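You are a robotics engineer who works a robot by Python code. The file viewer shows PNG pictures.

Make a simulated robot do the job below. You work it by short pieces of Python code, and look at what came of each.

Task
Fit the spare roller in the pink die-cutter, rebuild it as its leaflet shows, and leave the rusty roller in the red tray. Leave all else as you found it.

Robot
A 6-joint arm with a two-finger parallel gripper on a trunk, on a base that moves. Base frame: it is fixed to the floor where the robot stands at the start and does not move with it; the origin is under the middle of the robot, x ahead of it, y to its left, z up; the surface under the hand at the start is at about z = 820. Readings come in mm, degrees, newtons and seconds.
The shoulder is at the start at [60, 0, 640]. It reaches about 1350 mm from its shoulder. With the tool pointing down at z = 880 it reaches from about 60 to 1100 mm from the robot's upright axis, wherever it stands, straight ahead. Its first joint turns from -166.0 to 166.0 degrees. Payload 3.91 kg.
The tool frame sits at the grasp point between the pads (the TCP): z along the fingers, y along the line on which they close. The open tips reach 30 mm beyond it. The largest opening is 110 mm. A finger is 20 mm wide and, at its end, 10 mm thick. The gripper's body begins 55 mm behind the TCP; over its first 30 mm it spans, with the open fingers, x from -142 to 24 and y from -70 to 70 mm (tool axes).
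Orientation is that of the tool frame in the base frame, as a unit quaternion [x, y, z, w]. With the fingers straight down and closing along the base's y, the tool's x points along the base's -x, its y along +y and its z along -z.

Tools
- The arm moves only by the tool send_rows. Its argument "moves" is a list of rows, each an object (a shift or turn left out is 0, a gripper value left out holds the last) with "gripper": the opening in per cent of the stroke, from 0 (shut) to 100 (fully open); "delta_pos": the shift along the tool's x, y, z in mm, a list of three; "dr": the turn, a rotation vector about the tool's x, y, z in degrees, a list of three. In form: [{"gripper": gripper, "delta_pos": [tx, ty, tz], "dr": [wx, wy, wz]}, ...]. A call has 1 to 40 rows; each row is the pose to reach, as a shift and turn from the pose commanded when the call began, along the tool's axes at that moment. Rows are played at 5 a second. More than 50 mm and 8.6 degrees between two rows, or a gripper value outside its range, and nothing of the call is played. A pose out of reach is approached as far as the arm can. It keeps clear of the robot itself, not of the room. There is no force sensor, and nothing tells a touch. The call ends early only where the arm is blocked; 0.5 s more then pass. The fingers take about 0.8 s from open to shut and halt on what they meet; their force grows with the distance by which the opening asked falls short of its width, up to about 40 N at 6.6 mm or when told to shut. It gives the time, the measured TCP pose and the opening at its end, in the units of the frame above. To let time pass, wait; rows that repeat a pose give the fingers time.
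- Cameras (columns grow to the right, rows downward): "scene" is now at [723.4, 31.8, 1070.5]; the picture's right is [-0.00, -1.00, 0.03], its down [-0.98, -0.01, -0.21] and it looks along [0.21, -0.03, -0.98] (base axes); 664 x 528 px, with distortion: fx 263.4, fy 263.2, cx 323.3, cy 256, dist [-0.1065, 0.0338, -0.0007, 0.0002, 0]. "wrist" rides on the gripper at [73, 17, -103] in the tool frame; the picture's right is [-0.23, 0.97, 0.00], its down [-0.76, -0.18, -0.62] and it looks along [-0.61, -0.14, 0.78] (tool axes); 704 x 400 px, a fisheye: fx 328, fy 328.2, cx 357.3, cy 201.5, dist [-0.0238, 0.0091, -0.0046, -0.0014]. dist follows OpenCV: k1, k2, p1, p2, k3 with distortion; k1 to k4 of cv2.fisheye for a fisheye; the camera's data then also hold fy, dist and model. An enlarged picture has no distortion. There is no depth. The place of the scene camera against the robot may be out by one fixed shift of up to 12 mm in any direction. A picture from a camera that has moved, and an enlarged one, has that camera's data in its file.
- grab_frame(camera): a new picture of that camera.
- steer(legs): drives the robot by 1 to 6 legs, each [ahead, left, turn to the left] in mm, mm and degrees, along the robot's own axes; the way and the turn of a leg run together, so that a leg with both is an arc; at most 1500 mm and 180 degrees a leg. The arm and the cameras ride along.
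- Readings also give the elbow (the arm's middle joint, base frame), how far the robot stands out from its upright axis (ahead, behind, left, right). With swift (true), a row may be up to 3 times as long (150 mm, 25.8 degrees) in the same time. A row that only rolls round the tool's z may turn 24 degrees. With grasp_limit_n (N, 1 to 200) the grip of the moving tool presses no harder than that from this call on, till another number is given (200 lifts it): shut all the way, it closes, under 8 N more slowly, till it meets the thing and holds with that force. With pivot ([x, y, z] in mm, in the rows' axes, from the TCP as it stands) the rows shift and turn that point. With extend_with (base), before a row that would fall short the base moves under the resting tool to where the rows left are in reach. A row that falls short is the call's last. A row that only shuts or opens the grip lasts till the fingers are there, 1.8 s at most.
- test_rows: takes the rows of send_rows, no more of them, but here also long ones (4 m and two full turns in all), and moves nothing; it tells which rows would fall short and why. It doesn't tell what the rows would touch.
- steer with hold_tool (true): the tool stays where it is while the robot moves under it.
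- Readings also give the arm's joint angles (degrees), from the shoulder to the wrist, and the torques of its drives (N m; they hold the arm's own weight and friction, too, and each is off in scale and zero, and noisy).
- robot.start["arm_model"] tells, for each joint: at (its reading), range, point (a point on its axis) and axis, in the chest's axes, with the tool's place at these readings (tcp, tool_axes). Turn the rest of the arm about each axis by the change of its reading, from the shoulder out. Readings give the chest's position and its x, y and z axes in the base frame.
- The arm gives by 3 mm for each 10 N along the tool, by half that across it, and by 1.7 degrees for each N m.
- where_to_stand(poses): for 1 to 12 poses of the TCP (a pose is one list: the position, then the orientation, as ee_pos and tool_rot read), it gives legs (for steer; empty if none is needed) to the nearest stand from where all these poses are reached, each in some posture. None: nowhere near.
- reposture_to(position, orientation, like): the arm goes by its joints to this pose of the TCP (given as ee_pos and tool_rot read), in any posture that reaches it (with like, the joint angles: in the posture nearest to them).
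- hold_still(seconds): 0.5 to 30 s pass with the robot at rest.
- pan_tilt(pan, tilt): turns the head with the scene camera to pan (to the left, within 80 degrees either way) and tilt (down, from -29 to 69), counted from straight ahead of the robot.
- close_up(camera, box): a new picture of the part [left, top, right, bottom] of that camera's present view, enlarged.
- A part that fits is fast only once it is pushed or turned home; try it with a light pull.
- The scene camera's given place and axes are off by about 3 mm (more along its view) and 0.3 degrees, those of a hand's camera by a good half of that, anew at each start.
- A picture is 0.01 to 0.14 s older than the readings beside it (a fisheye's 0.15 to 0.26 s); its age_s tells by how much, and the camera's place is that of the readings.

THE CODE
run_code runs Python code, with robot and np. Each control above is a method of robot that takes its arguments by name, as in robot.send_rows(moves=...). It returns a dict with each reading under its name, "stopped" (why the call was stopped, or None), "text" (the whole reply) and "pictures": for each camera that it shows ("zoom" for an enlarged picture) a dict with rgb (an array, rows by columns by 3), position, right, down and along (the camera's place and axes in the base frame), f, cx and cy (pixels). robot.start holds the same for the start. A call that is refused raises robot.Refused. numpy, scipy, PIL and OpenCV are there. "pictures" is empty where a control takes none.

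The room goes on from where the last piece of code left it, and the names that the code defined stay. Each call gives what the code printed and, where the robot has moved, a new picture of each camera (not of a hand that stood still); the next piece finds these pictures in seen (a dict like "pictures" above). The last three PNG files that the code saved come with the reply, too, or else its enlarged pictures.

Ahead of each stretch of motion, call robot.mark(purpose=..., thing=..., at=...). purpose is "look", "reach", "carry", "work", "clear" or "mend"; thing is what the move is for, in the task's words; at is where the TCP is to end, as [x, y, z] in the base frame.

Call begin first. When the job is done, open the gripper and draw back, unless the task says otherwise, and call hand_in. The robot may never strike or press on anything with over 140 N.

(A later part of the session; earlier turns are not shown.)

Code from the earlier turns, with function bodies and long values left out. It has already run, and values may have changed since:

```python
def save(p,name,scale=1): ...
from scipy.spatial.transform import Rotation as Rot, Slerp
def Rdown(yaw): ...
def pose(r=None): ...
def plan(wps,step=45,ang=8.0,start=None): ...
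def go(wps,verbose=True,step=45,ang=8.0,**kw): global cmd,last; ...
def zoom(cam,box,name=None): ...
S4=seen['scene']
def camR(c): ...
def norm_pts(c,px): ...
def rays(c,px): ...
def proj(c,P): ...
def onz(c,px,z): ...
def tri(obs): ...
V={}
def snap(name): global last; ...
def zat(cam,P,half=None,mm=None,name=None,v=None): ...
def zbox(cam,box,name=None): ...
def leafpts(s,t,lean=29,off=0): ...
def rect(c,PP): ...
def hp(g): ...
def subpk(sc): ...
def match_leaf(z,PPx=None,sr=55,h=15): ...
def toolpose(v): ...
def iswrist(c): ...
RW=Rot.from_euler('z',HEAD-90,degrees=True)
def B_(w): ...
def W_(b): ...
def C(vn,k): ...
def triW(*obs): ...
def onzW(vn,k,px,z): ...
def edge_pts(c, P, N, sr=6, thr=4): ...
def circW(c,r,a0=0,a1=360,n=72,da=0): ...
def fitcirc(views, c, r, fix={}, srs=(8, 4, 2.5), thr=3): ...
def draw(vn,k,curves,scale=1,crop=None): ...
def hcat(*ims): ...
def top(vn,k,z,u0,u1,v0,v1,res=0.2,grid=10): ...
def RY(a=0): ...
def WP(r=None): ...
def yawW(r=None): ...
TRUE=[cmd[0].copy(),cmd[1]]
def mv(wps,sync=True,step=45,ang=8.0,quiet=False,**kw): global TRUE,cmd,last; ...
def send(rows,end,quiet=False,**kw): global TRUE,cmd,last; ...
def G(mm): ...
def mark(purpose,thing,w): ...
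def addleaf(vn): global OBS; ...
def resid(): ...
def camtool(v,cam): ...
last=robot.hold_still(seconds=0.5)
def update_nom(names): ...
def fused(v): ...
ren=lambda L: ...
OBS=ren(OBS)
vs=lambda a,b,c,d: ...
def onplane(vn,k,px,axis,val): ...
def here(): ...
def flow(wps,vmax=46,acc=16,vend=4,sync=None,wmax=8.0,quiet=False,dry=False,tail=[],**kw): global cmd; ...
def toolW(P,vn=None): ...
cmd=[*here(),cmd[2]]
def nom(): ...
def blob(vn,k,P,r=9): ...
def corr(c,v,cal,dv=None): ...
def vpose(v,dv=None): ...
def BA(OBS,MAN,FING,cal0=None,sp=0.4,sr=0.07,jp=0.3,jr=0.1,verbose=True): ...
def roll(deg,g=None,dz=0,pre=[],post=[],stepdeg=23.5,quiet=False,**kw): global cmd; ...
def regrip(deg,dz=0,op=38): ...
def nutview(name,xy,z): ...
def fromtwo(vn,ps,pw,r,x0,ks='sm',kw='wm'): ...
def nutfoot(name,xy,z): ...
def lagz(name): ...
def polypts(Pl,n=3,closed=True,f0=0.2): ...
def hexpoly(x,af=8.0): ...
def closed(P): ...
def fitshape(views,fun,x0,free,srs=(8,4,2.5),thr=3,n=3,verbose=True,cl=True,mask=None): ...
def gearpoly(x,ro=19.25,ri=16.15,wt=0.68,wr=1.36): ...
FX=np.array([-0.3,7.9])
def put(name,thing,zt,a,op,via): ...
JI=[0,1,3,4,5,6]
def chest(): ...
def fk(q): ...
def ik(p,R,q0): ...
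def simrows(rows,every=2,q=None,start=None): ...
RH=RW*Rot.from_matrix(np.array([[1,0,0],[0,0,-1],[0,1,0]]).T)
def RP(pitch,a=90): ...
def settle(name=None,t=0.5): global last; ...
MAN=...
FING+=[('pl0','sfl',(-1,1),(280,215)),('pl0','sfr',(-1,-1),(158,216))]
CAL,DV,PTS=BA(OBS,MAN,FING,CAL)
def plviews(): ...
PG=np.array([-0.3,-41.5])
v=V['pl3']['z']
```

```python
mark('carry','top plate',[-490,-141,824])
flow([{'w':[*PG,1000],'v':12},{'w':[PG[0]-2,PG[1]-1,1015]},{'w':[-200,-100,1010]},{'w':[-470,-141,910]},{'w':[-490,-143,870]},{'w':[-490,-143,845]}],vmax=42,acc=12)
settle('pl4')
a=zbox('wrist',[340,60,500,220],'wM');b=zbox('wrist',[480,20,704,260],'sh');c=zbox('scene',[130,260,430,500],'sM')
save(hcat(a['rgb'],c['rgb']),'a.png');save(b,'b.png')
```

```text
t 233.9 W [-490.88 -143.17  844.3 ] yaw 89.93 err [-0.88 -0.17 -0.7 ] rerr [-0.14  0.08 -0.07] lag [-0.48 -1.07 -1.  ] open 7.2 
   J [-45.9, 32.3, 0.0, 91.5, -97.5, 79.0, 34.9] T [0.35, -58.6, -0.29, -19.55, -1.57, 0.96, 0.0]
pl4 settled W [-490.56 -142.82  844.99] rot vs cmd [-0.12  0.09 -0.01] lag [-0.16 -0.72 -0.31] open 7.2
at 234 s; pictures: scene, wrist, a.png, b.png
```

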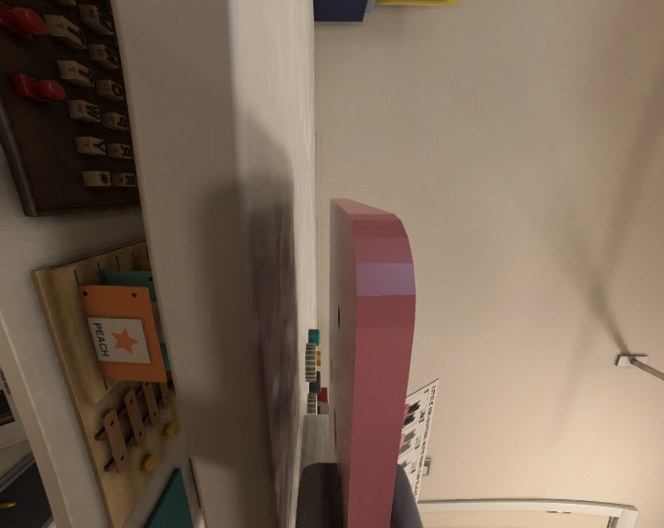

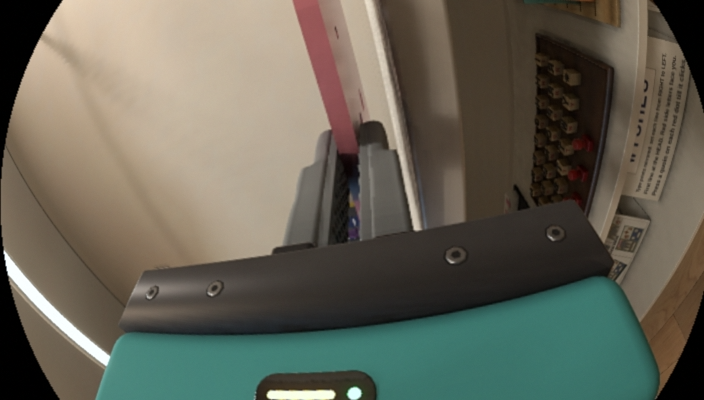

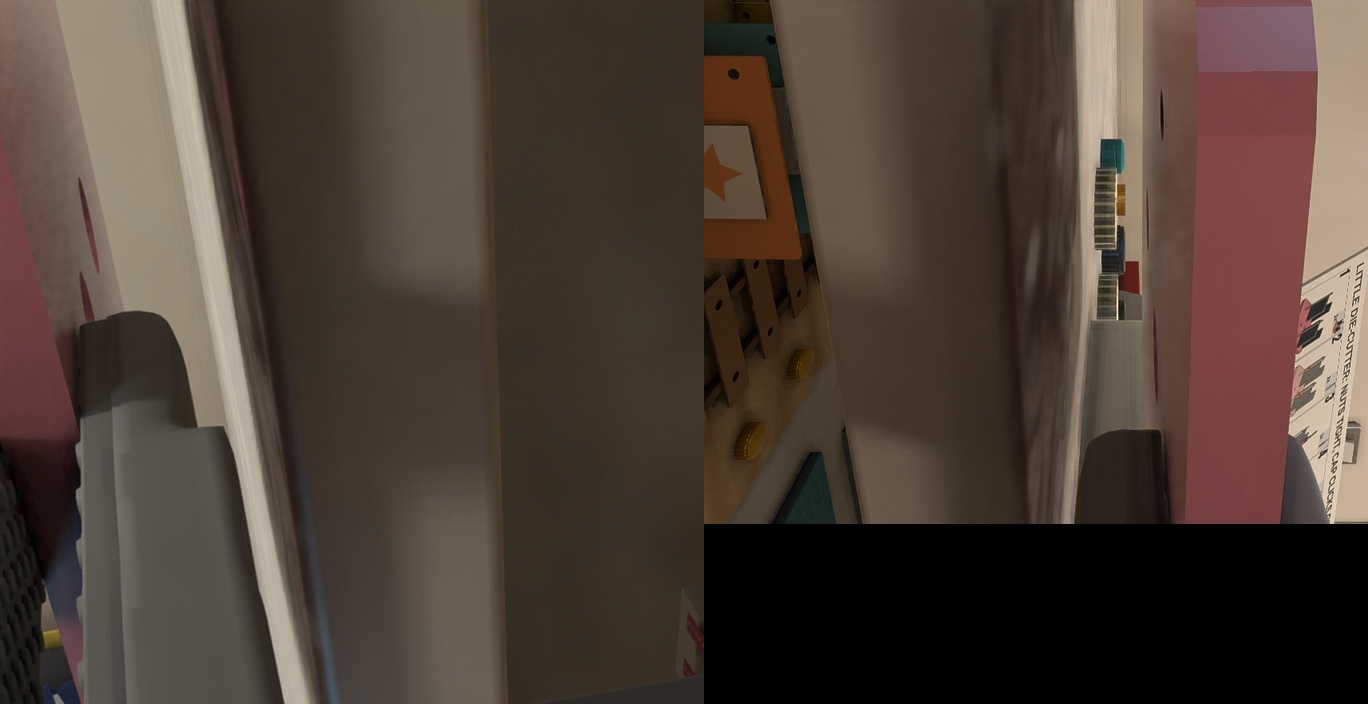

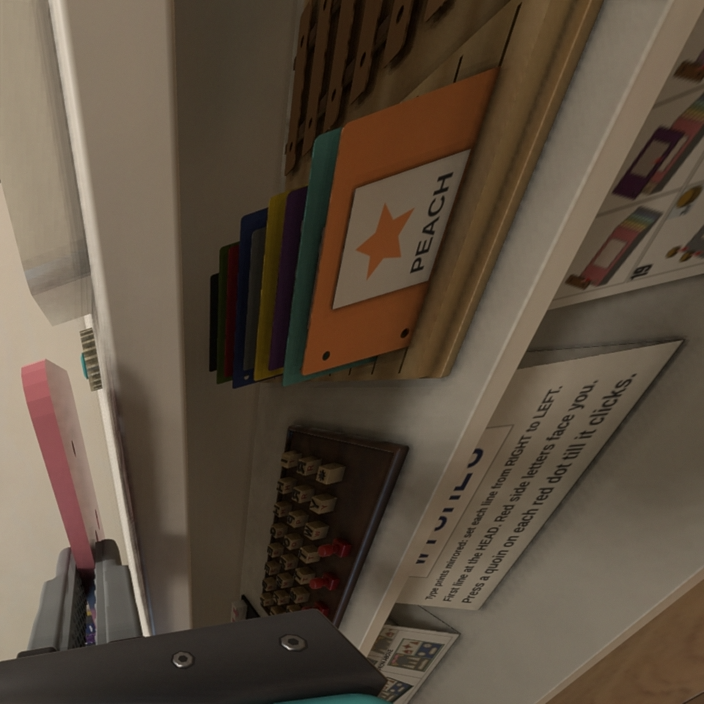

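```python
def planeW(vn,k,px):
    c=C(vn,k);d=RW.inv().apply(rays(c,px));n=np.cross(d[0],d[1]);n/=np.linalg.norm(n);return n,n@W_(c['position'])
n1,d1=planeW('pl4','sM',[[776-704,0],[845-704,420]]);n2,d2=planeW('pl4','wM',[[484,0],[501,700]])
for u in(-550,-490,-430): print(u,np.linalg.solve([n1[1:],n2[1:]],[d1-n1[0]*u,d2-n2[0]*u]))
z=zbox('scene',[295,365,355,420],'tray')
c=C('pl4','sM');print(W_(c['position']),RW.inv().apply(rays(c,[[1139-704,262],[1139-704,294],[1126-704,262]])))
print(onplane('pl4','sM',[[1139-704,262]],1,400),onplane('pl4','sM',[[1139-704,262]],1,480))
plviews()
save(z,'a.png',0.8)
```

```text
-550 [-104.2   792.84]
-490 [-104.47  792.55]
-430 [-104.73  792.27]
[-574.22 -167.08  836.54] [[ 0.66  0.75  0.02]
 [ 0.69  0.72  0.02]
 [ 0.66  0.75 -0.01]]
[[-76.53 400.   848.42]] [[ -6.31 480.   850.1 ]]
at 234 s; pictures: a.png
```

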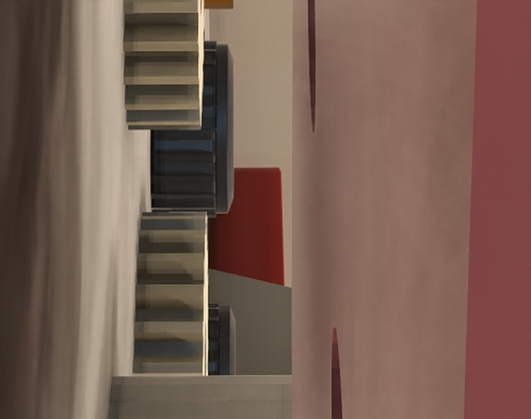

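```python
flow([{'w':[-490,-143,832]},{'w':[-490,-143,823.8],'v':5}],vmax=12,vend=1.5)
settle('pl5');plviews();zbox('wrist',[250,0,400,40],'wR2')
mark('clear','top plate',[-490,-190,824])
mv([{'g':G(26)}],sync=False)
settle('pl6');plviews();zbox('wrist',[250,0,400,40],'wR2')
save(np.vstack([hcat(V[n]['z']['sL']['rgb'],V[n]['z']['sM']['rgb'],V[n]['z']['wR2']['rgb'][:524]) for n in('pl5','pl6')]),'a.png',0.7)
```

```text
t 235.6 W [-490.  -142.3  825.5] yaw 89.93 err [-0.   0.7  1.7] rerr [-0.14  0.08 -0.07] lag [ 0.4 -0.2  1.4] open 7.2 
   J [-45.9, 33.2, 0.0, 92.3, -97.9, 79.3, 36.6] T [-0.66, -58.01, -0.21, -19.32, -1.49, 1.12, 0.05]
pl5 settled W [-490.52 -143.56  824.95] rot vs cmd [-0.09  0.11 -0.05] lag [-0.12 -1.46  0.85] open 7.2
t 236.7 W [-490.24 -142.09  825.5 ] yaw 89.93 err [-0.24  0.91  1.7 ] rerr [-0.14  0.08 -0.07] lag [0.16 0.01 1.4 ] open 26.4 
   J [-45.9, 33.2, 0.0, 92.3, -97.8, 79.2, 36.5] T [0.02, -56.2, -0.12, -18.76, -1.17, 0.91, 0.04]
pl6 settled W [-490.68 -143.3   825.14] rot vs cmd [-0.1   0.06 -0.05] lag [-0.28 -1.2   1.04] open 26.4
at 237 s; pictures: scene, wrist, a.png
```

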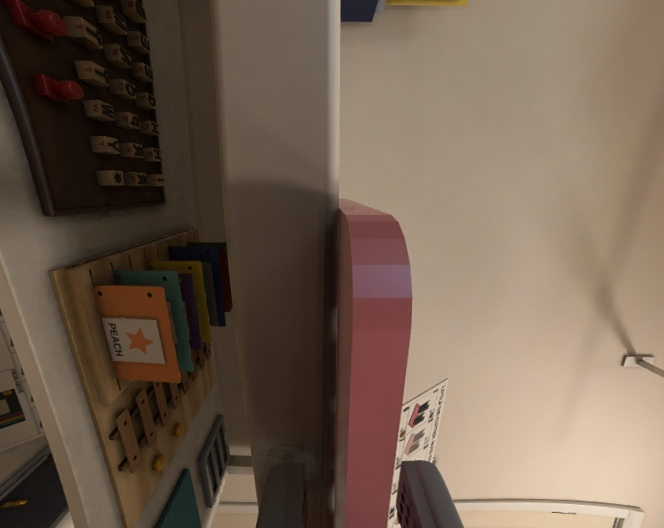

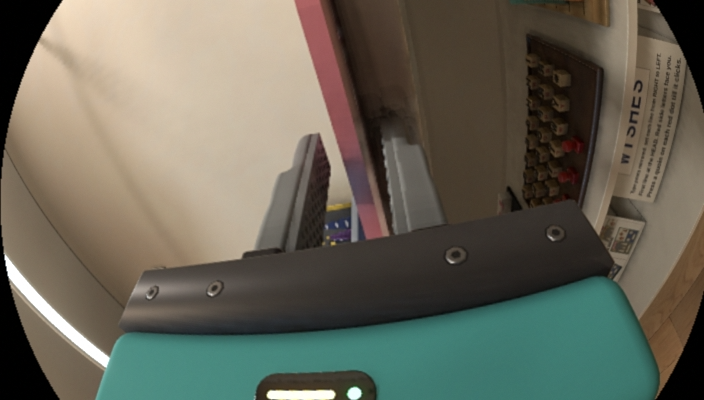

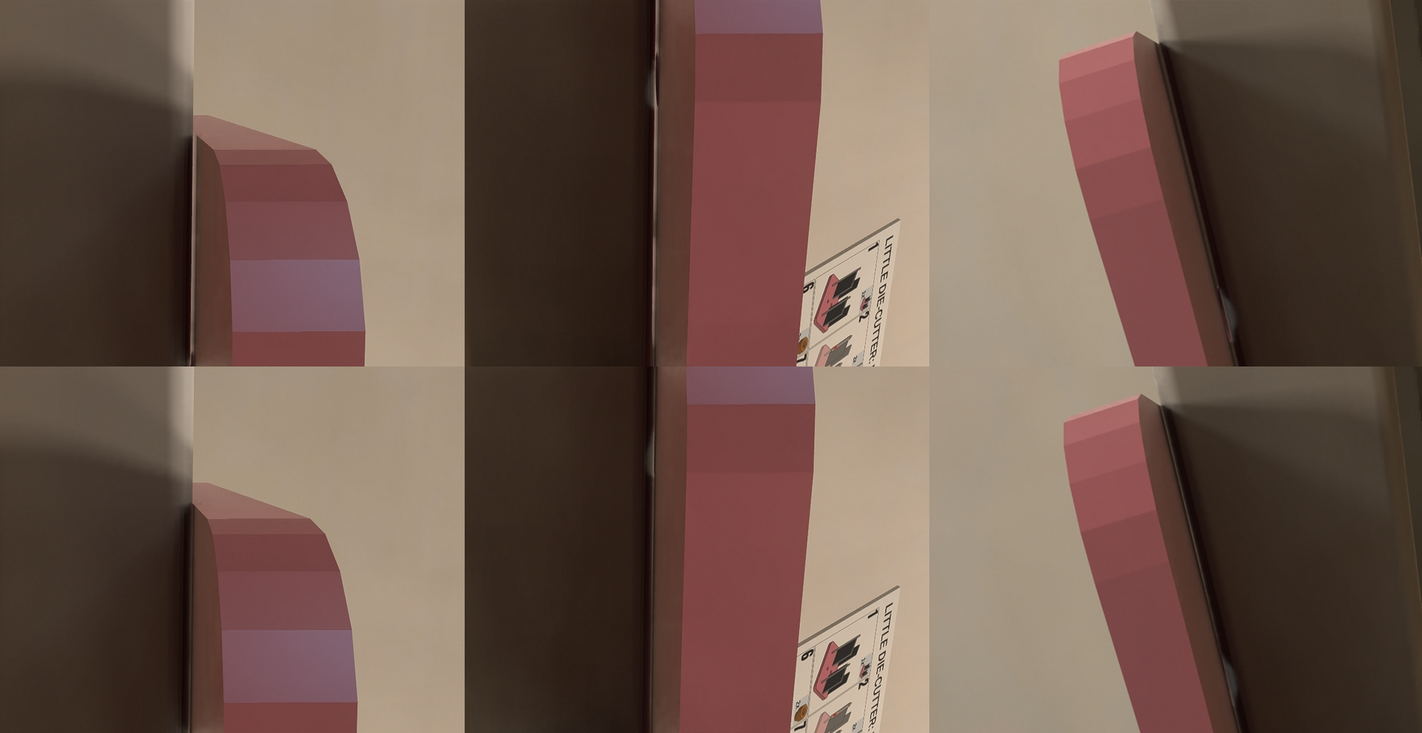

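```python
RR=RP(82,0);dR=RW.inv().apply(RR.apply([0,0,1]));GP=np.array([*FX,900])-21*dR;print(dR,GP)
WPS=[{'w':[-490,-185,825],'R':RH,'v':25},{'w':[-380,-205,870],'R':RP(88,72)},{'w':[-150,-175,915],'R':RP(84,25),'g':G(35)},{'w':GP-110*dR+[-10,0,0],'R':RR},{'w':GP-80*dR},{'w':GP-55*dR}]
rows=flow(WPS,sync=nom(),dry=True);print(len(rows));simrows(rows,4)
mark('reach','rusty roller',GP)
flow(WPS,sync=nom())
settle('ro0')
zat('scene',B_([*FX,900]),half=90,name='sm');zat('wrist',B_([*FX,880]),half=90,name='wm');
```

```text
[ 0.    0.99 -0.14] [ -0.3  -12.9  902.92]
18
0 [-490. -158.  824.] [-47.  33.  93. -97.  80.  37.] e0.0 elbow [ -32. -464. 1109.] wrist [-490. -363.  824.]
4 [-393. -204.  867.] [-49.  22. 105. -95.  81.  54.] e0.0 elbow [  61. -494. 1171.] wrist [-393. -409.  873.]
8 [-238. -191.  905.] [-45.   7. 120. -95.  76.  85.] e0.0 elbow [ 205. -512. 1222.] wrist [-240. -395.  921.]
12 [ -74. -156.  918.] [-34.  -7. 134. -99.  66. 115.] e0.0 elbow [ 348. -554. 1234.] wrist [ -74. -359.  942.]
16 [ -1. -75. 912.] [ -20.   -9.  136. -109.   54.  130.] e0.0 elbow [ 359. -572. 1233.] wrist [  -1. -278.  941.]
17 [ -1. -66. 911.] [ -19.   -8.  135. -110.   54.  131.] e0.0 elbow [ 354. -569. 1233.] wrist [  -1. -269.  939.]
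t 241.8 W [  0.01 -65.87 911.2 ] yaw -1.26 err [0.31 1.49 0.62] rerr [ 0.05  0.16 -0.14] lag [0.71 0.59 0.32] open 34.6 
   J [-19.4, -8.5, 0.0, 135.4, -109.6, 54.0, 130.8] T [-0.67, -14.07, -0.25, -18.47, -0.95, 0.91, -0.08]
ro0 settled W [  0.13 -67.3  911.24] rot vs cmd [ 0.1   0.19 -0.1 ] lag [ 0.83 -0.83  0.36] open 34.6
at 242 s; pictures: scene, wrist, 511_zoom.png, 512_zoom.png
```

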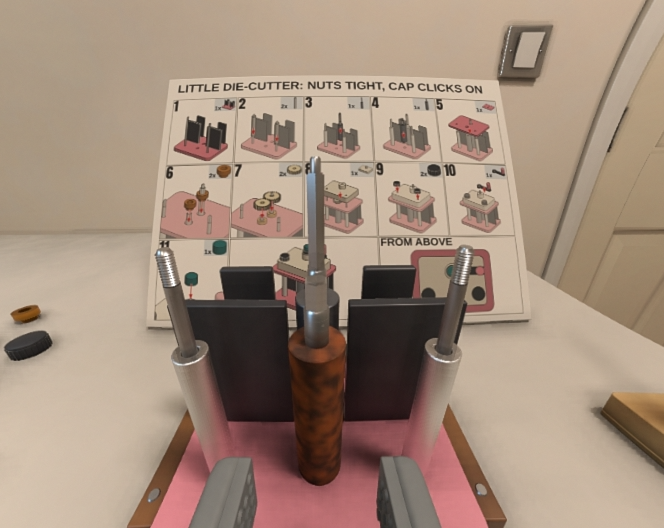

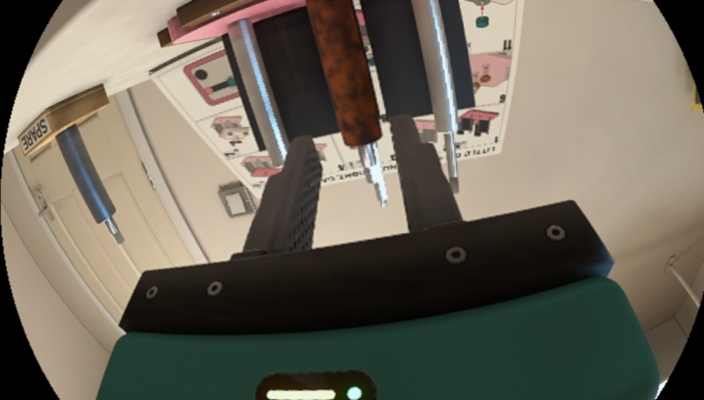

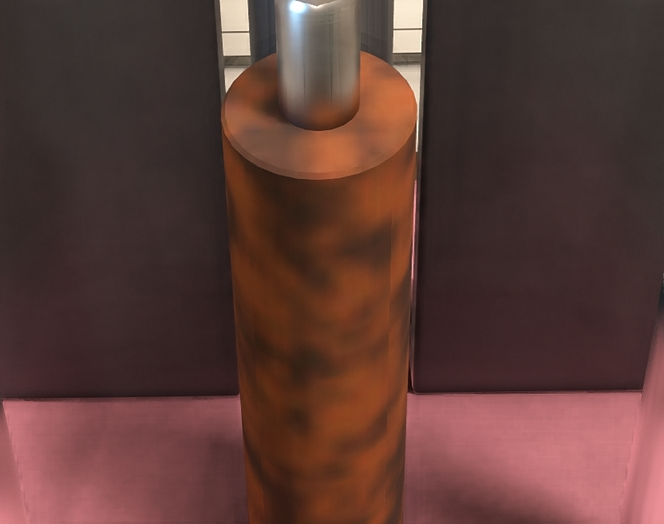

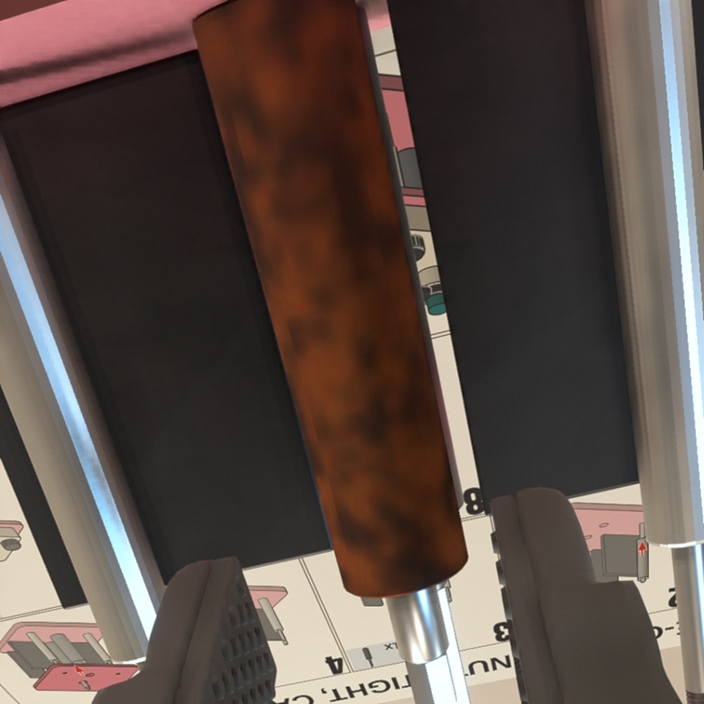

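```python
zbox('scene',[240,400,400,527],'sB');zbox('wrist',[20,90,150,250],'wsp');zbox('scene',[270,140,370,219],'sT')
rt=fitcirc([('ro0','sm',0,360),('ro0','wm',200,340)],[*FX,920.3],12,srs=(14,6,3),thr=1.5)
print('base top / wall foot',[ (z,onzW('ro0','sm',[[100,397],[550,392]],z)[:,1]) for z in(830,832,834)])
print('wall top',triW(('ro0','scene',(348.5,299)),('ro0','wm',(330,552))),triW(('ro0','scene',(287,300)),('ro0','wm',(490,498))))
rb=fitcirc([('ro0','sB',200,340)],[*FX,832.5],12,fix={0:rt[0],1:rt[1],3:rt[3]},srs=(14,6,3),thr=1.5)
save(hcat(draw('ro0','sm',[circW(rt[:3],rt[3])]),draw('ro0','sB',[circW(rb[:3],rb[3])]),V['ro0']['z']['sT']['rgb']),'a.png',0.7)
```

```text
circle [ -0.     7.93 920.93  12.02] med res px 0.25 n 133
base top / wall foot [(830, array([34.91, 34.89])), (832, array([33.52, 33.5 ])), (834, array([32.13, 32.11]))]
wall top (array([ 16.76,  37.33, 923.6 ]), [0.85, 0.85]) (array([-17.24,  41.64, 920.8 ]), [0.84, 0.84])
circle [ -0.     7.93 832.52  12.02] med res px 0.47 n 68
at 242 s; pictures: a.png
```

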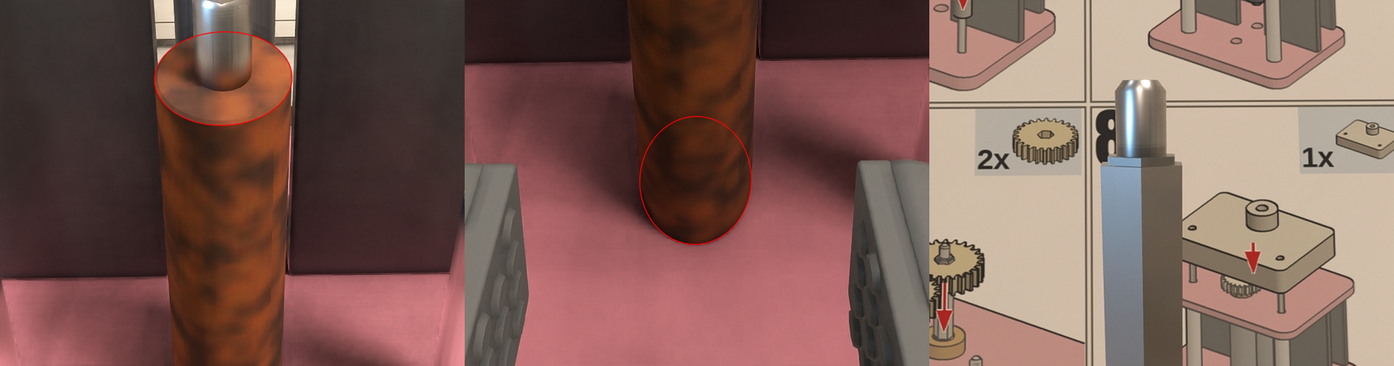

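```python
flow([{'w':GP-25*dR},{'w':GP,'v':14}],vmax=20,vend=2,tail=[{'g':0}])
mark('work','rusty roller',GP+[0,0,26])
flow([{'w':GP+[0,0,12],'v':6},{'w':GP+[0,0,26]}],vmax=12)
settle('ro1')
a=zat('wrist',B_([*FX,850]),half=60,name='wm');b=zat('scene',B_([*FX,940]),half=110,name='sm')
save(hcat(a['rgb'],b['rgb']),'a.png',0.8)
```

```text
t 244.2 W [ -1.62 -12.72 904.  ] yaw -1.26 err [-1.32  0.18  1.08] rerr [ 0.05  0.16 -0.14] lag [-0.92 -0.72  0.78] open 23.3 
   J [-14.4, -4.4, 0.0, 132.5, -114.5, 50.7, 133.9] T [0.29, -19.24, -0.11, -19.07, -0.78, 0.91, -0.17]
t 245.5 W [ -0.62 -12.24 927.8 ] yaw -0.86 err [-0.32  0.65 -1.12] rerr [-0.11  0.12  0.02] lag [ 0.08 -0.25 -1.42] open 23.3 
   J [-14.4, -5.9, 0.0, 130.8, -112.0, 49.4, 130.0] T [0.07, -20.5, 0.03, -21.56, -1.32, 1.41, -0.15]
ro1 settled W [ -0.61 -13.31 928.71] rot vs cmd [-0.09  0.15 -0.04] lag [ 0.09 -1.31 -0.51] open 23.3
at 246 s; pictures: scene, wrist, a.png
```

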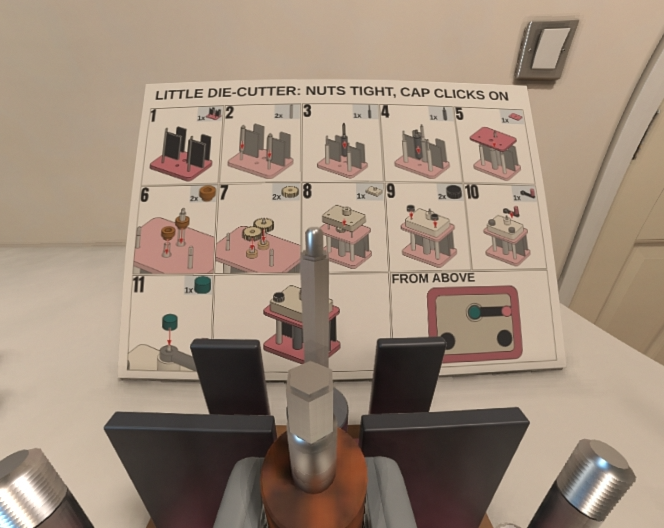

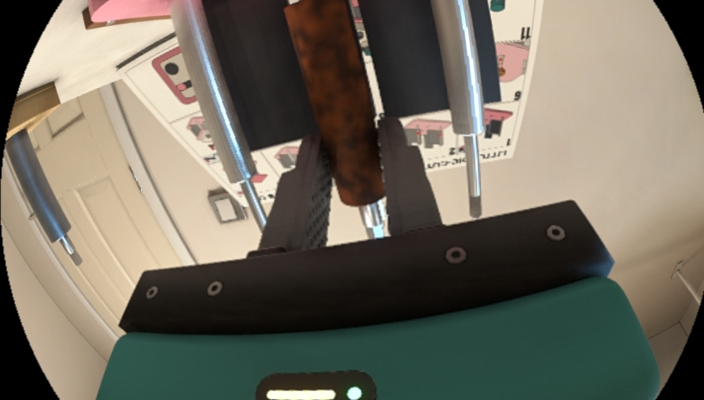

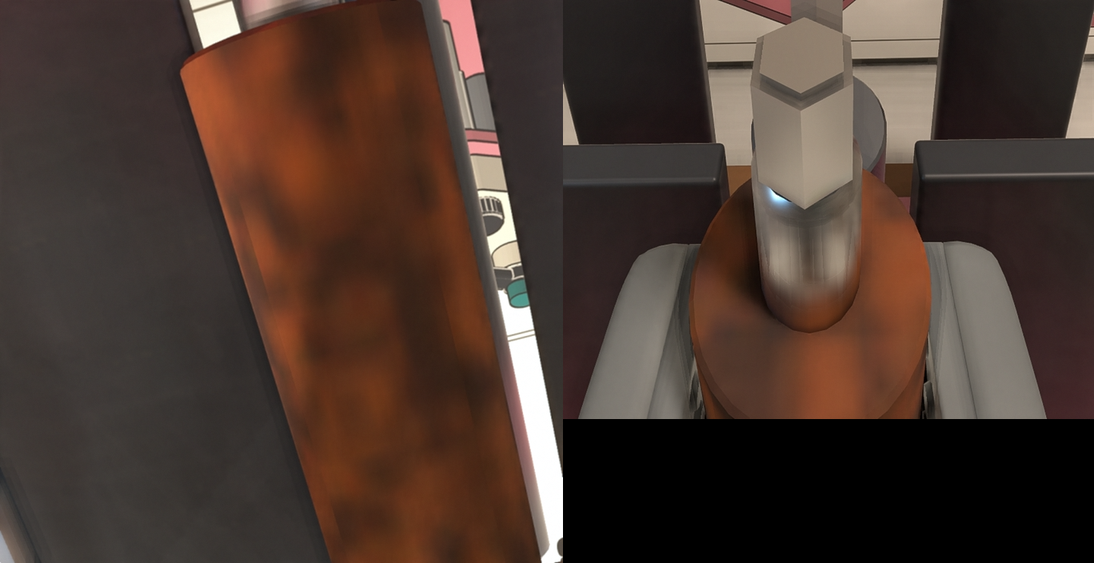

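```python
a=zbox('wrist',[220,0,420,30],'wst');save(a,'a.png')
print('floor: bench leg',onzW('A','scene',[[590,208],[551,377],[612,374]],0))
print('back wall/door foot',onzW('A','scene',[[510,47],[600,42],[640,42]],0))
print('right wall foot',onzW('A','scene',[[662,300],[615,375],[600,420]],0))
print('left of table leg (wrist)',onzW('A','wrist',[[108,106]],0))
print('S4 leg',W_(onz(S4,[[221,196],[239,337],[262,190],[261,110],[215,78]],0)))
print('robot',W_([0,0,0]),last['robot x, y, heading'],last['stands out'])
print('leaflet top',onplane('ro1','scene',[[145,84],[527,85]],1,300), 'foot',onzW('ro1','scene',[[117,379],[566,371]],820))
L_=W_(np.array([P for i,P in PTS.items() if not isinstance(i,str)]));c0=L_.mean(0);nL_=np.linalg.svd(L_-c0)[2][2]
def onleaf(vn,k,px):
    c=C(vn,k);d=RW.inv().apply(rays(c,px));p=W_(c['position']);return p+d*(((c0-p)@nL_)/(d@nL_))[:,None]
print(onleaf('ro1','scene',[[145,84],[527,85],[117,379],[566,371]]))
```

```text
floor: bench leg [[ 1450.38  -195.28     0.  ]
 [ 1453.78 -1250.77     0.  ]
 [ 1852.14 -1245.73     0.  ]]
back wall/door foot [[ 905.54  544.31    0.  ]
 [1309.03  549.95    0.  ]
 [1473.98  534.02    0.  ]]
right wall foot [[ 1999.37  -737.47     0.  ]
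 [ 1872.88 -1253.58     0.  ]
 [ 1865.78 -1609.32     0.  ]]
left of table leg (wrist) [[1436.86 -179.3     0.  ]]
S4 leg [[ 1439.41  -188.82     0.  ]
 [ 1454.4  -1280.62     0.  ]
 [ 1886.69  -167.61     0.  ]
 [ 1930.22   449.04     0.  ]
 [ 1473.74   546.14     0.  ]]
robot [ 357.64 -593.59    0.  ] [-0.9, -0.7, 0.0] [720.0, 305.0, 305.0, 305.0]
leaflet top [[-194.21  300.   1087.79]
 [ 234.26  300.   1087.1 ]] foot [[-190.71  144.81  820.  ]
 [ 236.63  148.23  820.  ]]
[[-189.08  291.47 1085.8 ]
 [ 232.51  297.56 1086.54]
 [-186.32  140.93  824.38]
 [ 233.15  145.67  822.84]]
at 246 s; pictures: a.png
```

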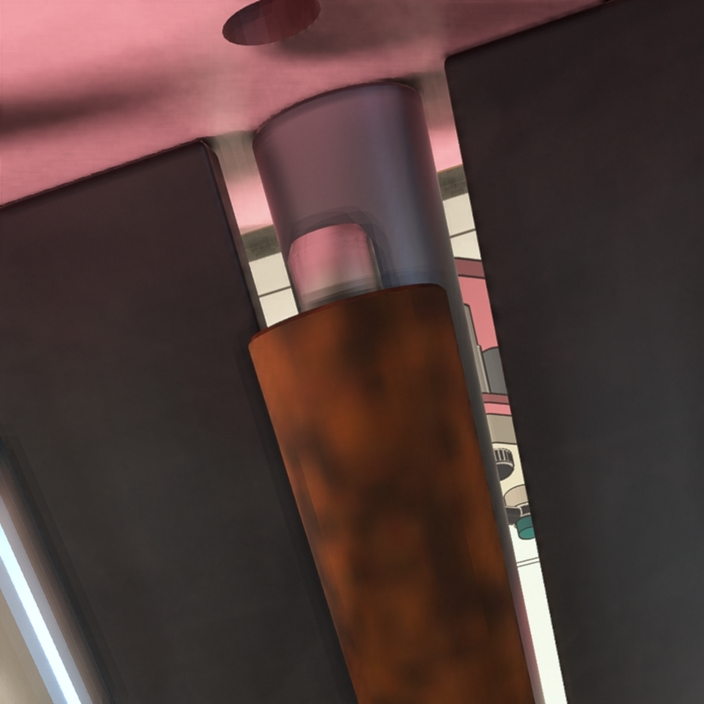

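```python
p,R=here();ROL_c=R.inv().apply(B_([0,7.9,900+25.8])-p);ROL_a=R.inv().apply([0,0,1]);print(ROL_c,ROL_a)
hs=fitcirc([('ro1','wst',10,170)],[*FX,832],5.4,fix={2:832},srs=(20,8,3),thr=1)
def RT(a): return Rot.from_euler('z',a,degrees=True)*RP(-8,0)
print(RW.inv().apply(RT(90).apply(ROL_a)))
WPS=[{'w':[-0.3,-50,934],'R':RR,'v':25},{'w':[-5,-130,975],'R':Rot.from_euler('z',4,degrees=True)*RP(72,0)},{'w':[-45,-290,1110],'R':Rot.from_euler('z',45,degrees=True)*RP(30,0)},{'w':[-83,-420,1195],'R':RT(90)}]
rows=flow(WPS,dry=True);print(len(rows));simrows(rows,3)
print(robot.test_rows(moves=rows)['text'])
```

```text
[-0.11 -0.61 21.41] [-0.99  0.   -0.14]
circle [ -0.47   7.37 832.     5.2 ] med res px 0.01 n 72
[-1. -0.  0.]
21
0 [ -1. -28. 931.] [ -15.   -7.  132. -111.   50.  129.] e0.0 elbow [ 343. -559. 1234.] wrist [  -1. -231.  959.]
3 [  -5. -122.  970.] [-24. -17. 132. -89.  48. 109.] e0.0 elbow [ 428. -615. 1221.] wrist [   8. -318. 1030.]
6 [ -18. -200. 1031.] [-28. -24. 125. -52.  45.  64.] e0.0 elbow [ 498. -648. 1199.] wrist [  32. -363. 1145.]
9 [ -36. -259. 1086.] [-28. -25. 115. -19.  56.  27.] e0.0 elbow [ 502. -650. 1197.] wrist [  34. -367. 1246.]
12 [ -53. -316. 1130.] [-31. -22. 105.  -5.  75.   8.] e0.0 elbow [ 479. -626. 1208.] wrist [   7. -370. 1319.]
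15 [ -68. -370. 1167.] [-37. -17.  96.  -3.  93.  -5.] e0.0 elbow [ 441. -590. 1221.] wrist [ -48. -391. 1370.]
18 [ -80. -410. 1190.] [-42. -12.  89.  -2. 107. -14.] e0.0 elbow [ 402. -566. 1229.] wrist [ -99. -413. 1395.]
20 [ -83. -419. 1195.] [-43. -11.  88.  -2. 111. -16.] e0.0 elbow [ 391. -561. 1230.] wrist [-112. -419. 1398.]
every row is in reach
at 246 s; pictures: scene, wrist
```

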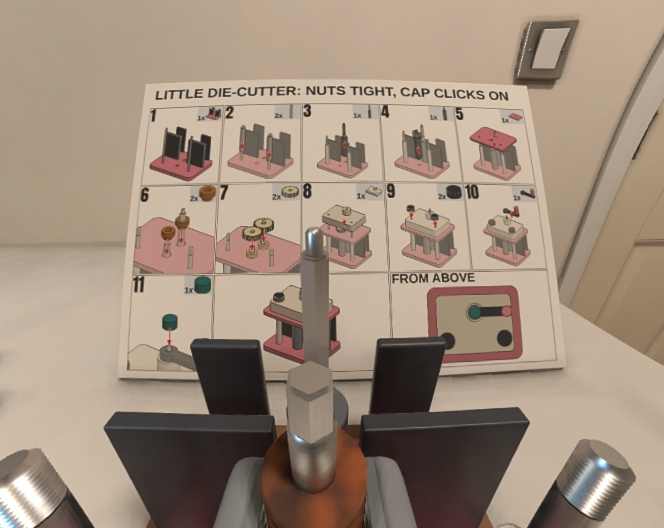

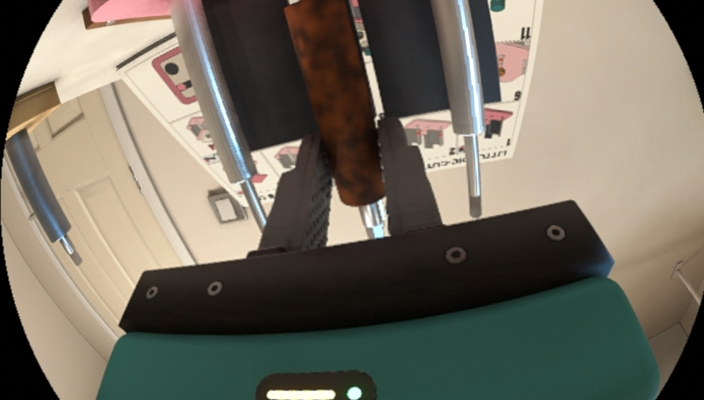

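```python
mark('carry','rusty roller',[-83,-420,1195])
flow(WPS)
def legs_for(pts):
    x,y,h=last['robot x, y, heading'];cur=np.array([x,y,0.]);L=[]
    for w in pts:
        b=B_([*w,0]);d=Rot.from_euler('z',-h,degrees=True).apply(b-cur);L.append([round(float(d[0]),1),round(float(d[1]),1),0]);cur=b
    return L
print(legs_for([(705,-320),(705,170)]),last['stands out'])
```

```text
t 250.6 W [ -82.93 -420.82 1194.1 ] yaw 89.76 err [ 0.07 -0.82 -0.9 ] rerr [ 0.22  0.23 -0.21] lag [ 0.47 -1.72 -1.2 ] open 23.3 
   J [-43.8, -11.3, 0.0, 88.3, -2.3, 110.4, -15.8] T [-0.23, -14.12, -0.23, -21.28, -0.07, 0.15, -0.1]
[[58.2, -437.7, 0], [421.0, -250.8, 0]] [471.0, 305.0, 420.0, 305.0]
at 251 s; pictures: scene, wrist
```

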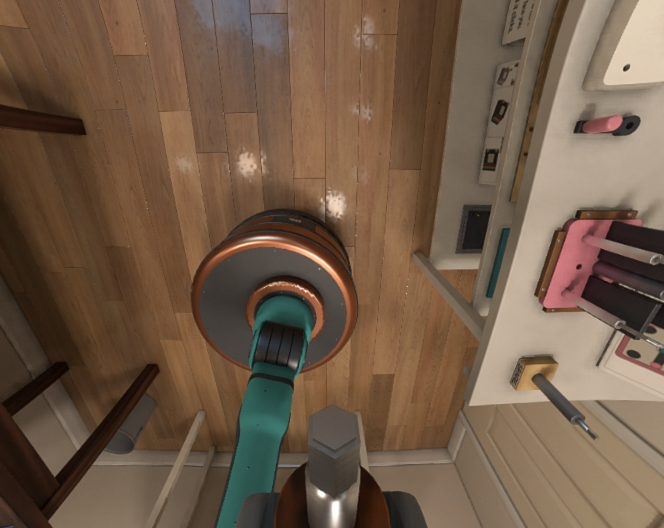

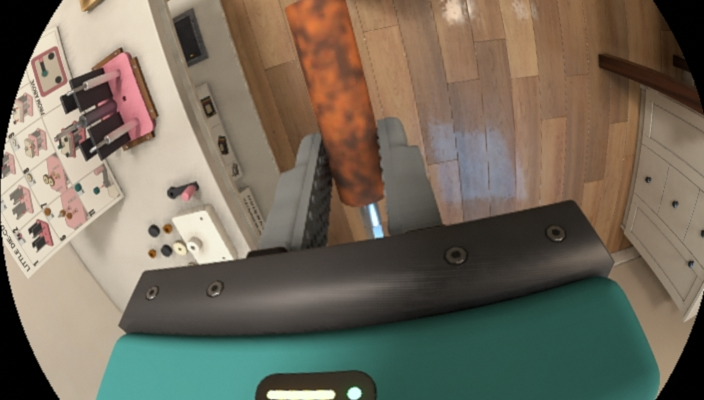

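```python
mark('carry','rusty roller',[265,343,1195])
def drive(legs):
    global last,TRUE,cmd
    x0,y0,h0=last['robot x, y, heading']
    last=robot.steer(legs=legs);print(last['stopped']);print(last['text'])
    x1,y1,h1=last['robot x, y, heading'];D=Rot.from_euler('z',h1-h0,degrees=True)
    TRUE=[np.array([x1,y1,0])+D.apply(TRUE[0]-[x0,y0,0]),D*TRUE[1]];cmd=[*nom(),cmd[2]]
drive([[58.2,-437.7,0],[421.0,-250.8,0]])
settle('tr0');print(W_([*last['robot x, y, heading'][:2],0]))
```

```text
None
clock: 256.0
ee_pos: [852.8, -394.8, 1194.2]
tool_rot: [-0.493, 0.867, -0.035, -0.061]
opening: 23.3
joint angles: [-43.9, -11.2, 0.0, 88.2, -2.3, 110.7, -15.8]
joint torques: [0.03, -14.07, -0.16, -21.51, 0.0, 0.27, -0.14]
elbow: [489.4, -733.5, 1232.9]
robot x, y, heading: [480.4, -685.4, 0.2]
stands out: [471.0, 305.0, 421.0, 305.0]
chest position: [541.2, -684.1, 639.5]
chest axes: [[1.0, 0.0045, -0.0019], [-0.0045, 1.0, -0.0008], [0.0019, 0.0008, 1.0]]
head pan, tilt: [-0.1, 14.0]
tr0 settled W [ 259.74  341.19 1194.36] rot vs cmd [-0.   -0.02 -0.14] lag [ 1.8  -2.06 -0.94] open 23.3
[700.62 169.75   0.  ]
at 257 s; pictures: scene, wrist
```

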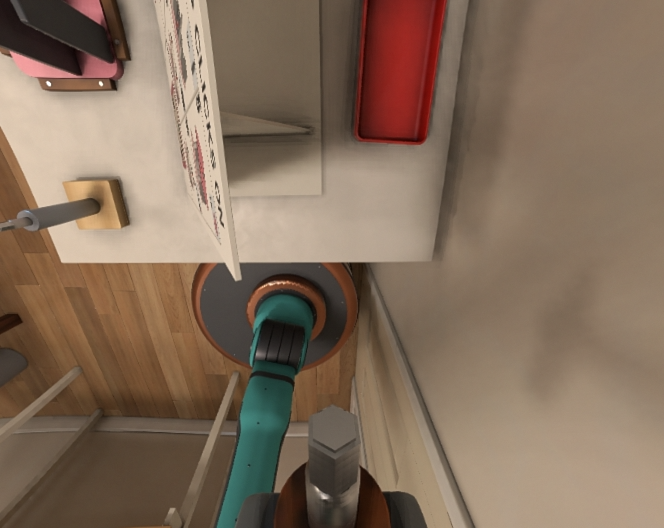

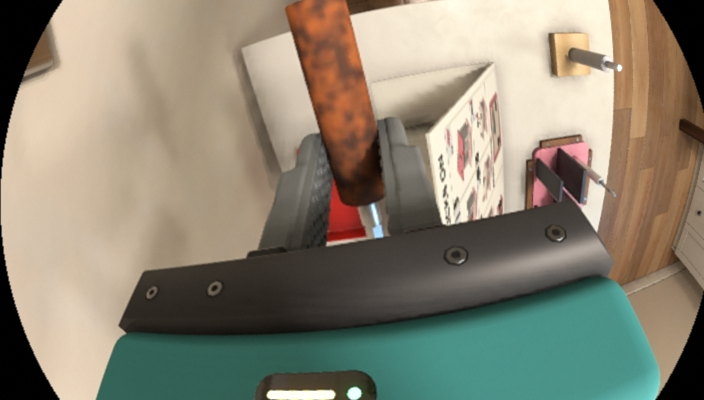

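```python
a=zbox('scene',[290,0,490,160],'st');b=zbox('wrist',[280,130,400,250],'wt')
print('tray rim',onzW('tr0','scene',[[354,141],[425,144],[364,1],[446,1]],849.5))
print('table',onzW('tr0','scene',[[61,262],[432,261],[468,0],[321,194],[320,0],[232,197],[313,130]],819.7))
print('table (wrist)',onzW('tr0','wrist',[[241,48],[494,63]],819.7))
print('leaflet top corner',triW(('tr0','scene',(238,279)),('tr0','wrist',(427,131))))
print('spare top',triW(('tr0','scene',(1,225)),('tr0','wrist',(618,68))),W_(PTS['sp']))
print('wall foot',onzW('tr0','scene',[[362,265],[356,370]],0))
save(hcat(a['rgb'],b['rgb']),'a.png')
```

```text
tray rim [[161.08 379.67 849.5 ]
 [162.86 469.84 849.5 ]
 [ 15.21 385.82 849.5 ]
 [ 13.7  476.   849.5 ]]
table [[ 337.33 -101.91  819.7 ]
 [ 336.06  515.91  819.7 ]
 [  -1.18  513.86  819.7 ]
 [ 231.49  338.57  819.7 ]
 [   1.16  337.75  819.7 ]
 [ 234.66  209.84  819.7 ]
 [ 146.34  328.1   819.7 ]]
table (wrist) [[337.84 514.86 819.7 ]
 [232.57 144.97 819.7 ]]
leaflet top corner (array([ 233.78,  297.32, 1081.5 ]), [0.45, 0.45])
spare top (array([238.63,   3.28, 950.6 ]), [0.18, 0.18]) [239.37   6.47 958.08]
wall foot [[ 707.12  541.4     0.  ]
 [1412.    548.52    0.  ]]
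at 257 s; pictures: a.png
```

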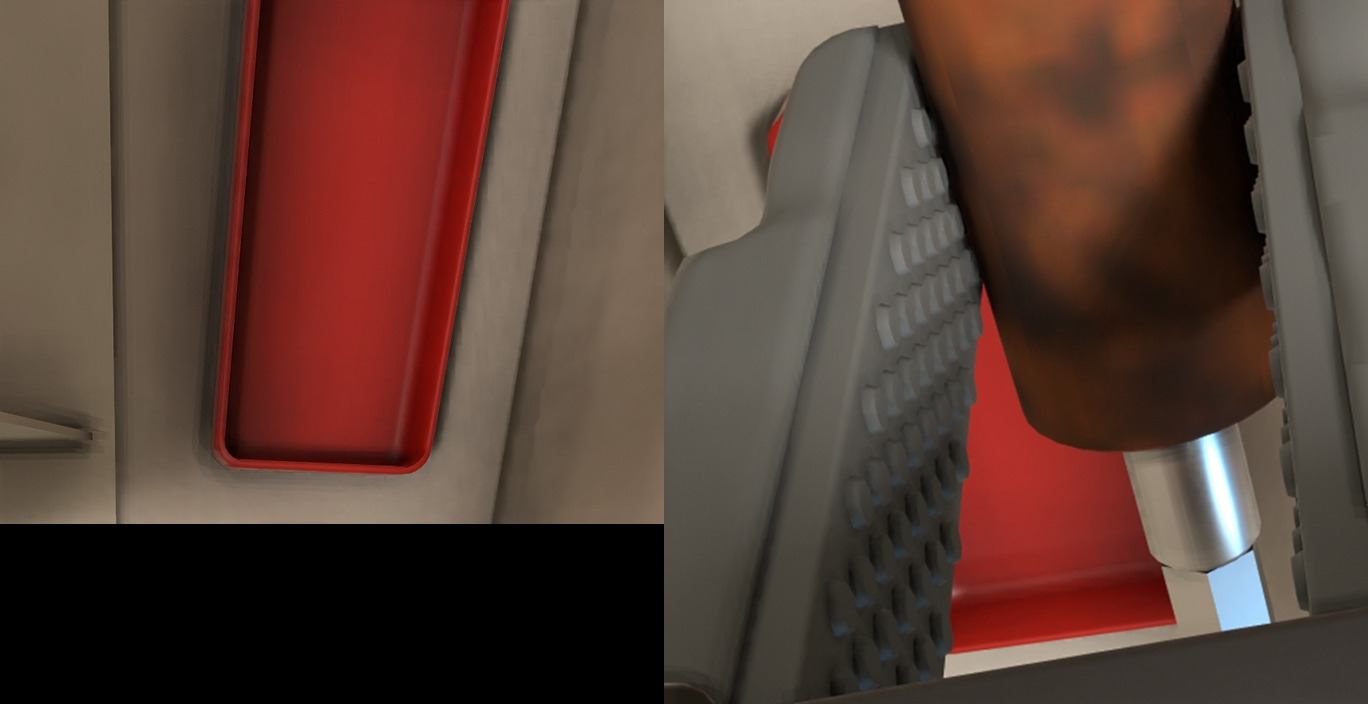

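```python
print('tray left end',onzW('tr0','wt',[[290,652],[505,623]],849.5))
c=C('pl0','sh3');p,R=vpose(V['pl0'],DV['pl0']);o=R.inv().apply(c['position']-p);d=R.inv().apply(rays(c,[[126,545],[634,535],[195,440],[522,403],[188,640],[506,640],[519,398],[192,435]]))
for xx in(0,12,24,32): print(xx,np.round(o+d*((xx-o[0])/d[:,:1])).tolist())
print('tray floor',triW(('tr0','st',(233,455)),('tr0','st',(233,456))) if 0 else onzW('tr0','st',[[240,445],[395,452]],822))
RTT=RT(87.6)
def segdist(P,A,Bq):
    t=np.clip((P-A)@(Bq-A)/((Bq-A)@(Bq-A)),0,1);return np.linalg.norm(P-(A+t[:,None]*(Bq-A)),axis=1)
leaf=np.array([[u,141+(297-141)*t+3,820+(1087-820)*t] for u in np.linspace(-190,235,60) for t in np.linspace(0,1,30)])
q=np.array(last['joint angles'])
for P in ([200,400,1180],[110,425,1080],[80,428,950],[75,428,857]):
    q,e=ik(B_(P),RTT,q);pts=W_(fk(q)[2]);print(P,np.round(q[JI]),e,np.round(pts[2:5]).tolist(),'forearm-leaflet',segdist(leaf,pts[3],pts[4]).min().round(),segdist(leaf,pts[2],pts[3]).min().round(),'hand',segdist(leaf,pts[4],np.array(P,float)).min().round())
```

```text
tray left end [[-15.   467.26 849.5 ]
 [-17.65 399.95 849.5 ]]
0 [[0.0, -82.0, -100.0], [0.0, 68.0, -100.0], [0.0, -85.0, -64.0], [0.0, 70.0, -65.0], [0.0, -41.0, -116.0], [0.0, 32.0, -113.0], [0.0, 71.0, -63.0], [0.0, -90.0, -61.0]]
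12 [[12.0, -65.0, -101.0], [12.0, 59.0, -101.0], [12.0, -68.0, -71.0], [12.0, 61.0, -72.0], [12.0, -31.0, -114.0], [12.0, 30.0, -112.0], [12.0, 62.0, -70.0], [12.0, -72.0, -68.0]]
24 [[24.0, -48.0, -101.0], [24.0, 51.0, -101.0], [24.0, -50.0, -77.0], [24.0, 52.0, -78.0], [24.0, -21.0, -112.0], [24.0, 27.0, -110.0], [24.0, 52.0, -77.0], [24.0, -53.0, -75.0]]
32 [[32.0, -37.0, -102.0], [32.0, 45.0, -102.0], [32.0, -38.0, -82.0], [32.0, 46.0, -83.0], [32.0, -14.0, -110.0], [32.0, 26.0, -109.0], [32.0, 46.0, -81.0], [32.0, -41.0, -80.0]]
tray floor [[151.57 394.88 822.  ]
 [154.36 465.17 822.  ]]
[200, 400, 1180] [-39.  -4.  84.  -2. 108. -18.] 1.4359707425138802e-12 [[668.0, 220.0, 1235.0], [515.0, 276.0, 1313.0], [171.0, 401.0, 1383.0]] forearm-leaflet 283.0 360.0 hand 137.0
[110, 425, 1080] [-40.   3.  86.  -2.  98. -17.] 2.7284841053187847e-12 [[597.0, 245.0, 1230.0], [432.0, 303.0, 1278.0], [81.0, 426.0, 1283.0]] forearm-leaflet 205.0 275.0 hand 125.0
[80, 428, 950] [-40.   6.  96.  -2.  85. -16.] 7.048583938740194e-12 [[567.0, 254.0, 1225.0], [396.0, 312.0, 1233.0], [51.0, 429.0, 1153.0]] forearm-leaflet 127.0 217.0 hand 129.0
[75, 428, 857] [-40.   8. 103.  -2.  76. -16.] 3.410605131648481e-13 [[544.0, 261.0, 1220.0], [374.0, 319.0, 1198.0], [46.0, 429.0, 1060.0]] forearm-leaflet 84.0 179.0 hand 132.0
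at 257 s; pictures: none, as the robot has not moved
```

```python
RTT=Rot.from_rotvec(RW.apply([np.radians(-3),0,0]))*RT(87.7)
print(RW.inv().apply(RTT.apply([0,0,1])),RW.inv().apply(RTT.apply(ROL_a)))
mark('carry','rusty roller',[55,430,855])
flow([{'w':[170,415,1170],'R':RTT},{'w':[75,431,1060]},{'w':[57,431,950]},{'w':[56,431,890]}],sync=nom(),vmax=40)
settle('tr1')
```

```text
[ 0.14 -0.06 -0.99] [-1.    0.04 -0.  ]
t 260.4 W [ 57.44 429.03 888.8 ] yaw 88.15 err [ 1.44 -1.97 -1.2 ] rerr [-0.16 -0.08  0.  ] lag [ 1.84 -2.87 -1.5 ] open 23.3 
   J [-40.1, 9.1, 0.0, 98.7, 0.6, 80.7, -16.9] T [0.46, -38.09, -0.14, -21.75, 0.01, 0.34, -0.16]
tr1 settled W [ 57.66 429.95 888.73] rot vs cmd [-0.13 -0.04 -0.06] lag [ 2.06 -1.95 -1.57] open 23.3
at 261 s; pictures: scene, wrist
```

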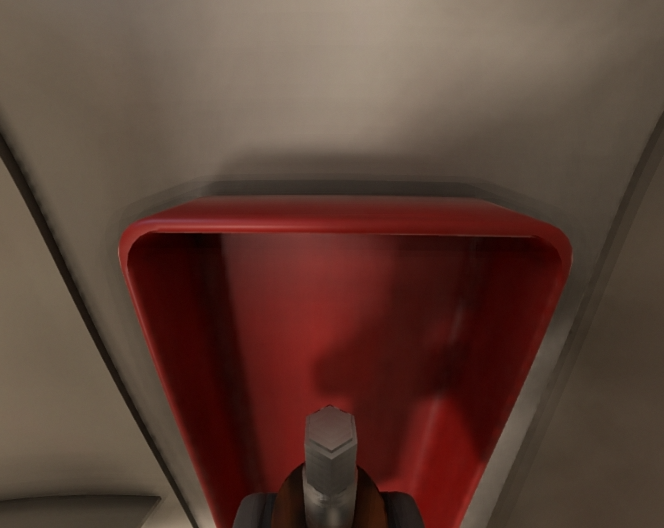

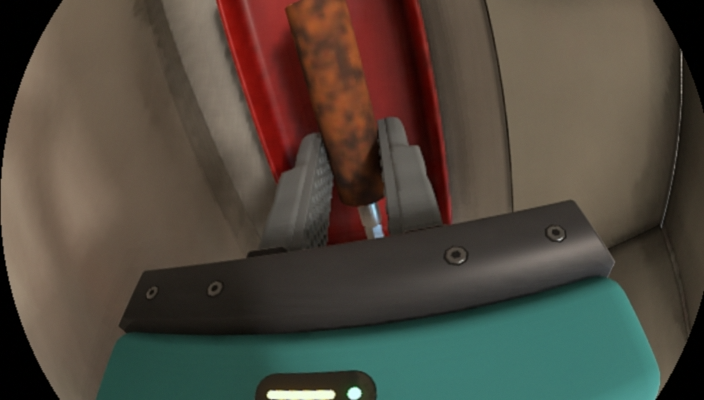

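```python
a=zbox('wrist',[200,0,440,40],'we')
print('left inner rim',onzW('tr1','scene',[[160,233],[530,237]],849.5),'sides',onzW('tr1','scene',[[128,262],[216,520],[562,265],[455,520]],849.5))
print('side rims wrist',onzW('tr1','wrist',[[222,2],[272,170],[416,2],[444,200]],849.5))
p,R=here();print('roller ends',W_(p+R.apply(ROL_c+ROL_a*49)),W_(p+R.apply(ROL_c-ROL_a*77)))
print('outer foot',onzW('tr1','scene',[[220,197],[470,199]],819.7))
save(a,'a.png',0.8)
```

```text
left inner rim [[-15.97 398.92 849.5 ]
 [-13.44 466.74 849.5 ]] sides [[-10.18 389.99 849.5 ]
 [ 94.97 384.91 849.5 ]
 [ -7.74 474.48 849.5 ]
 [ 87.69 470.36 849.5 ]]
side rims wrist [[146.77 468.08 849.5 ]
 [ 57.43 473.7  849.5 ]
 [118.72 383.64 849.5 ]
 [ 14.65 390.18 849.5 ]]
roller ends [ 11.61 431.17 867.46] [137.51 426.3  867.62]
outer foot [[-17.64 398.43 819.7 ]
 [-14.89 469.54 819.7 ]]
at 261 s; pictures: a.png
```

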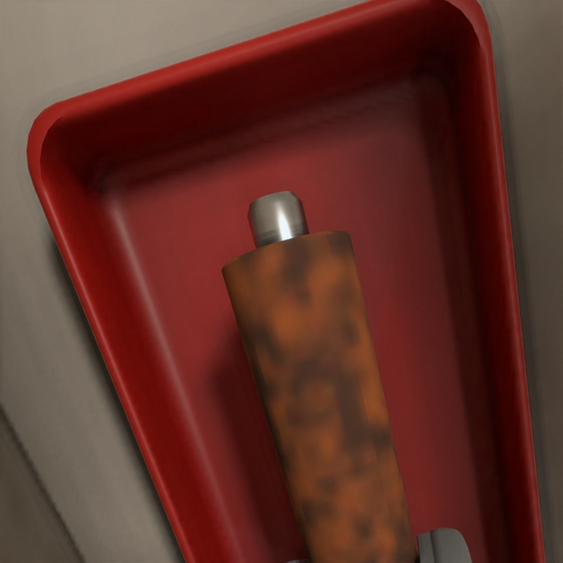

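```python
cmd=[*here(),cmd[2]];p0=W_(cmd[0])
flow([{'w':p0+[-1,0,-22]},{'w':p0+[-1,0,-34],'v':5}],vmax=14,vend=1.5)
settle('tr2')
a=zbox('wrist',[200,0,440,40],'we');save(a,'a.png',0.7)
```

```text
t 262.3 W [ 55.9  430.44 857.5 ] yaw 88.15 err [-0.76  0.49  2.77] rerr [-0.06  0.11  0.06] lag [ 1.32 -1.54  1.2 ] open 23.3 
   J [-40.0, 9.9, 0.0, 101.0, 0.6, 77.5, -17.0] T [-0.01, -33.75, -0.05, -19.29, -0.18, 0.42, -0.05]
tr2 settled W [ 55.86 430.63 857.41] rot vs cmd [-0.04  0.09 -0.01] lag [ 1.28 -1.35  1.11] open 23.3
at 263 s; pictures: scene, wrist, a.png
```

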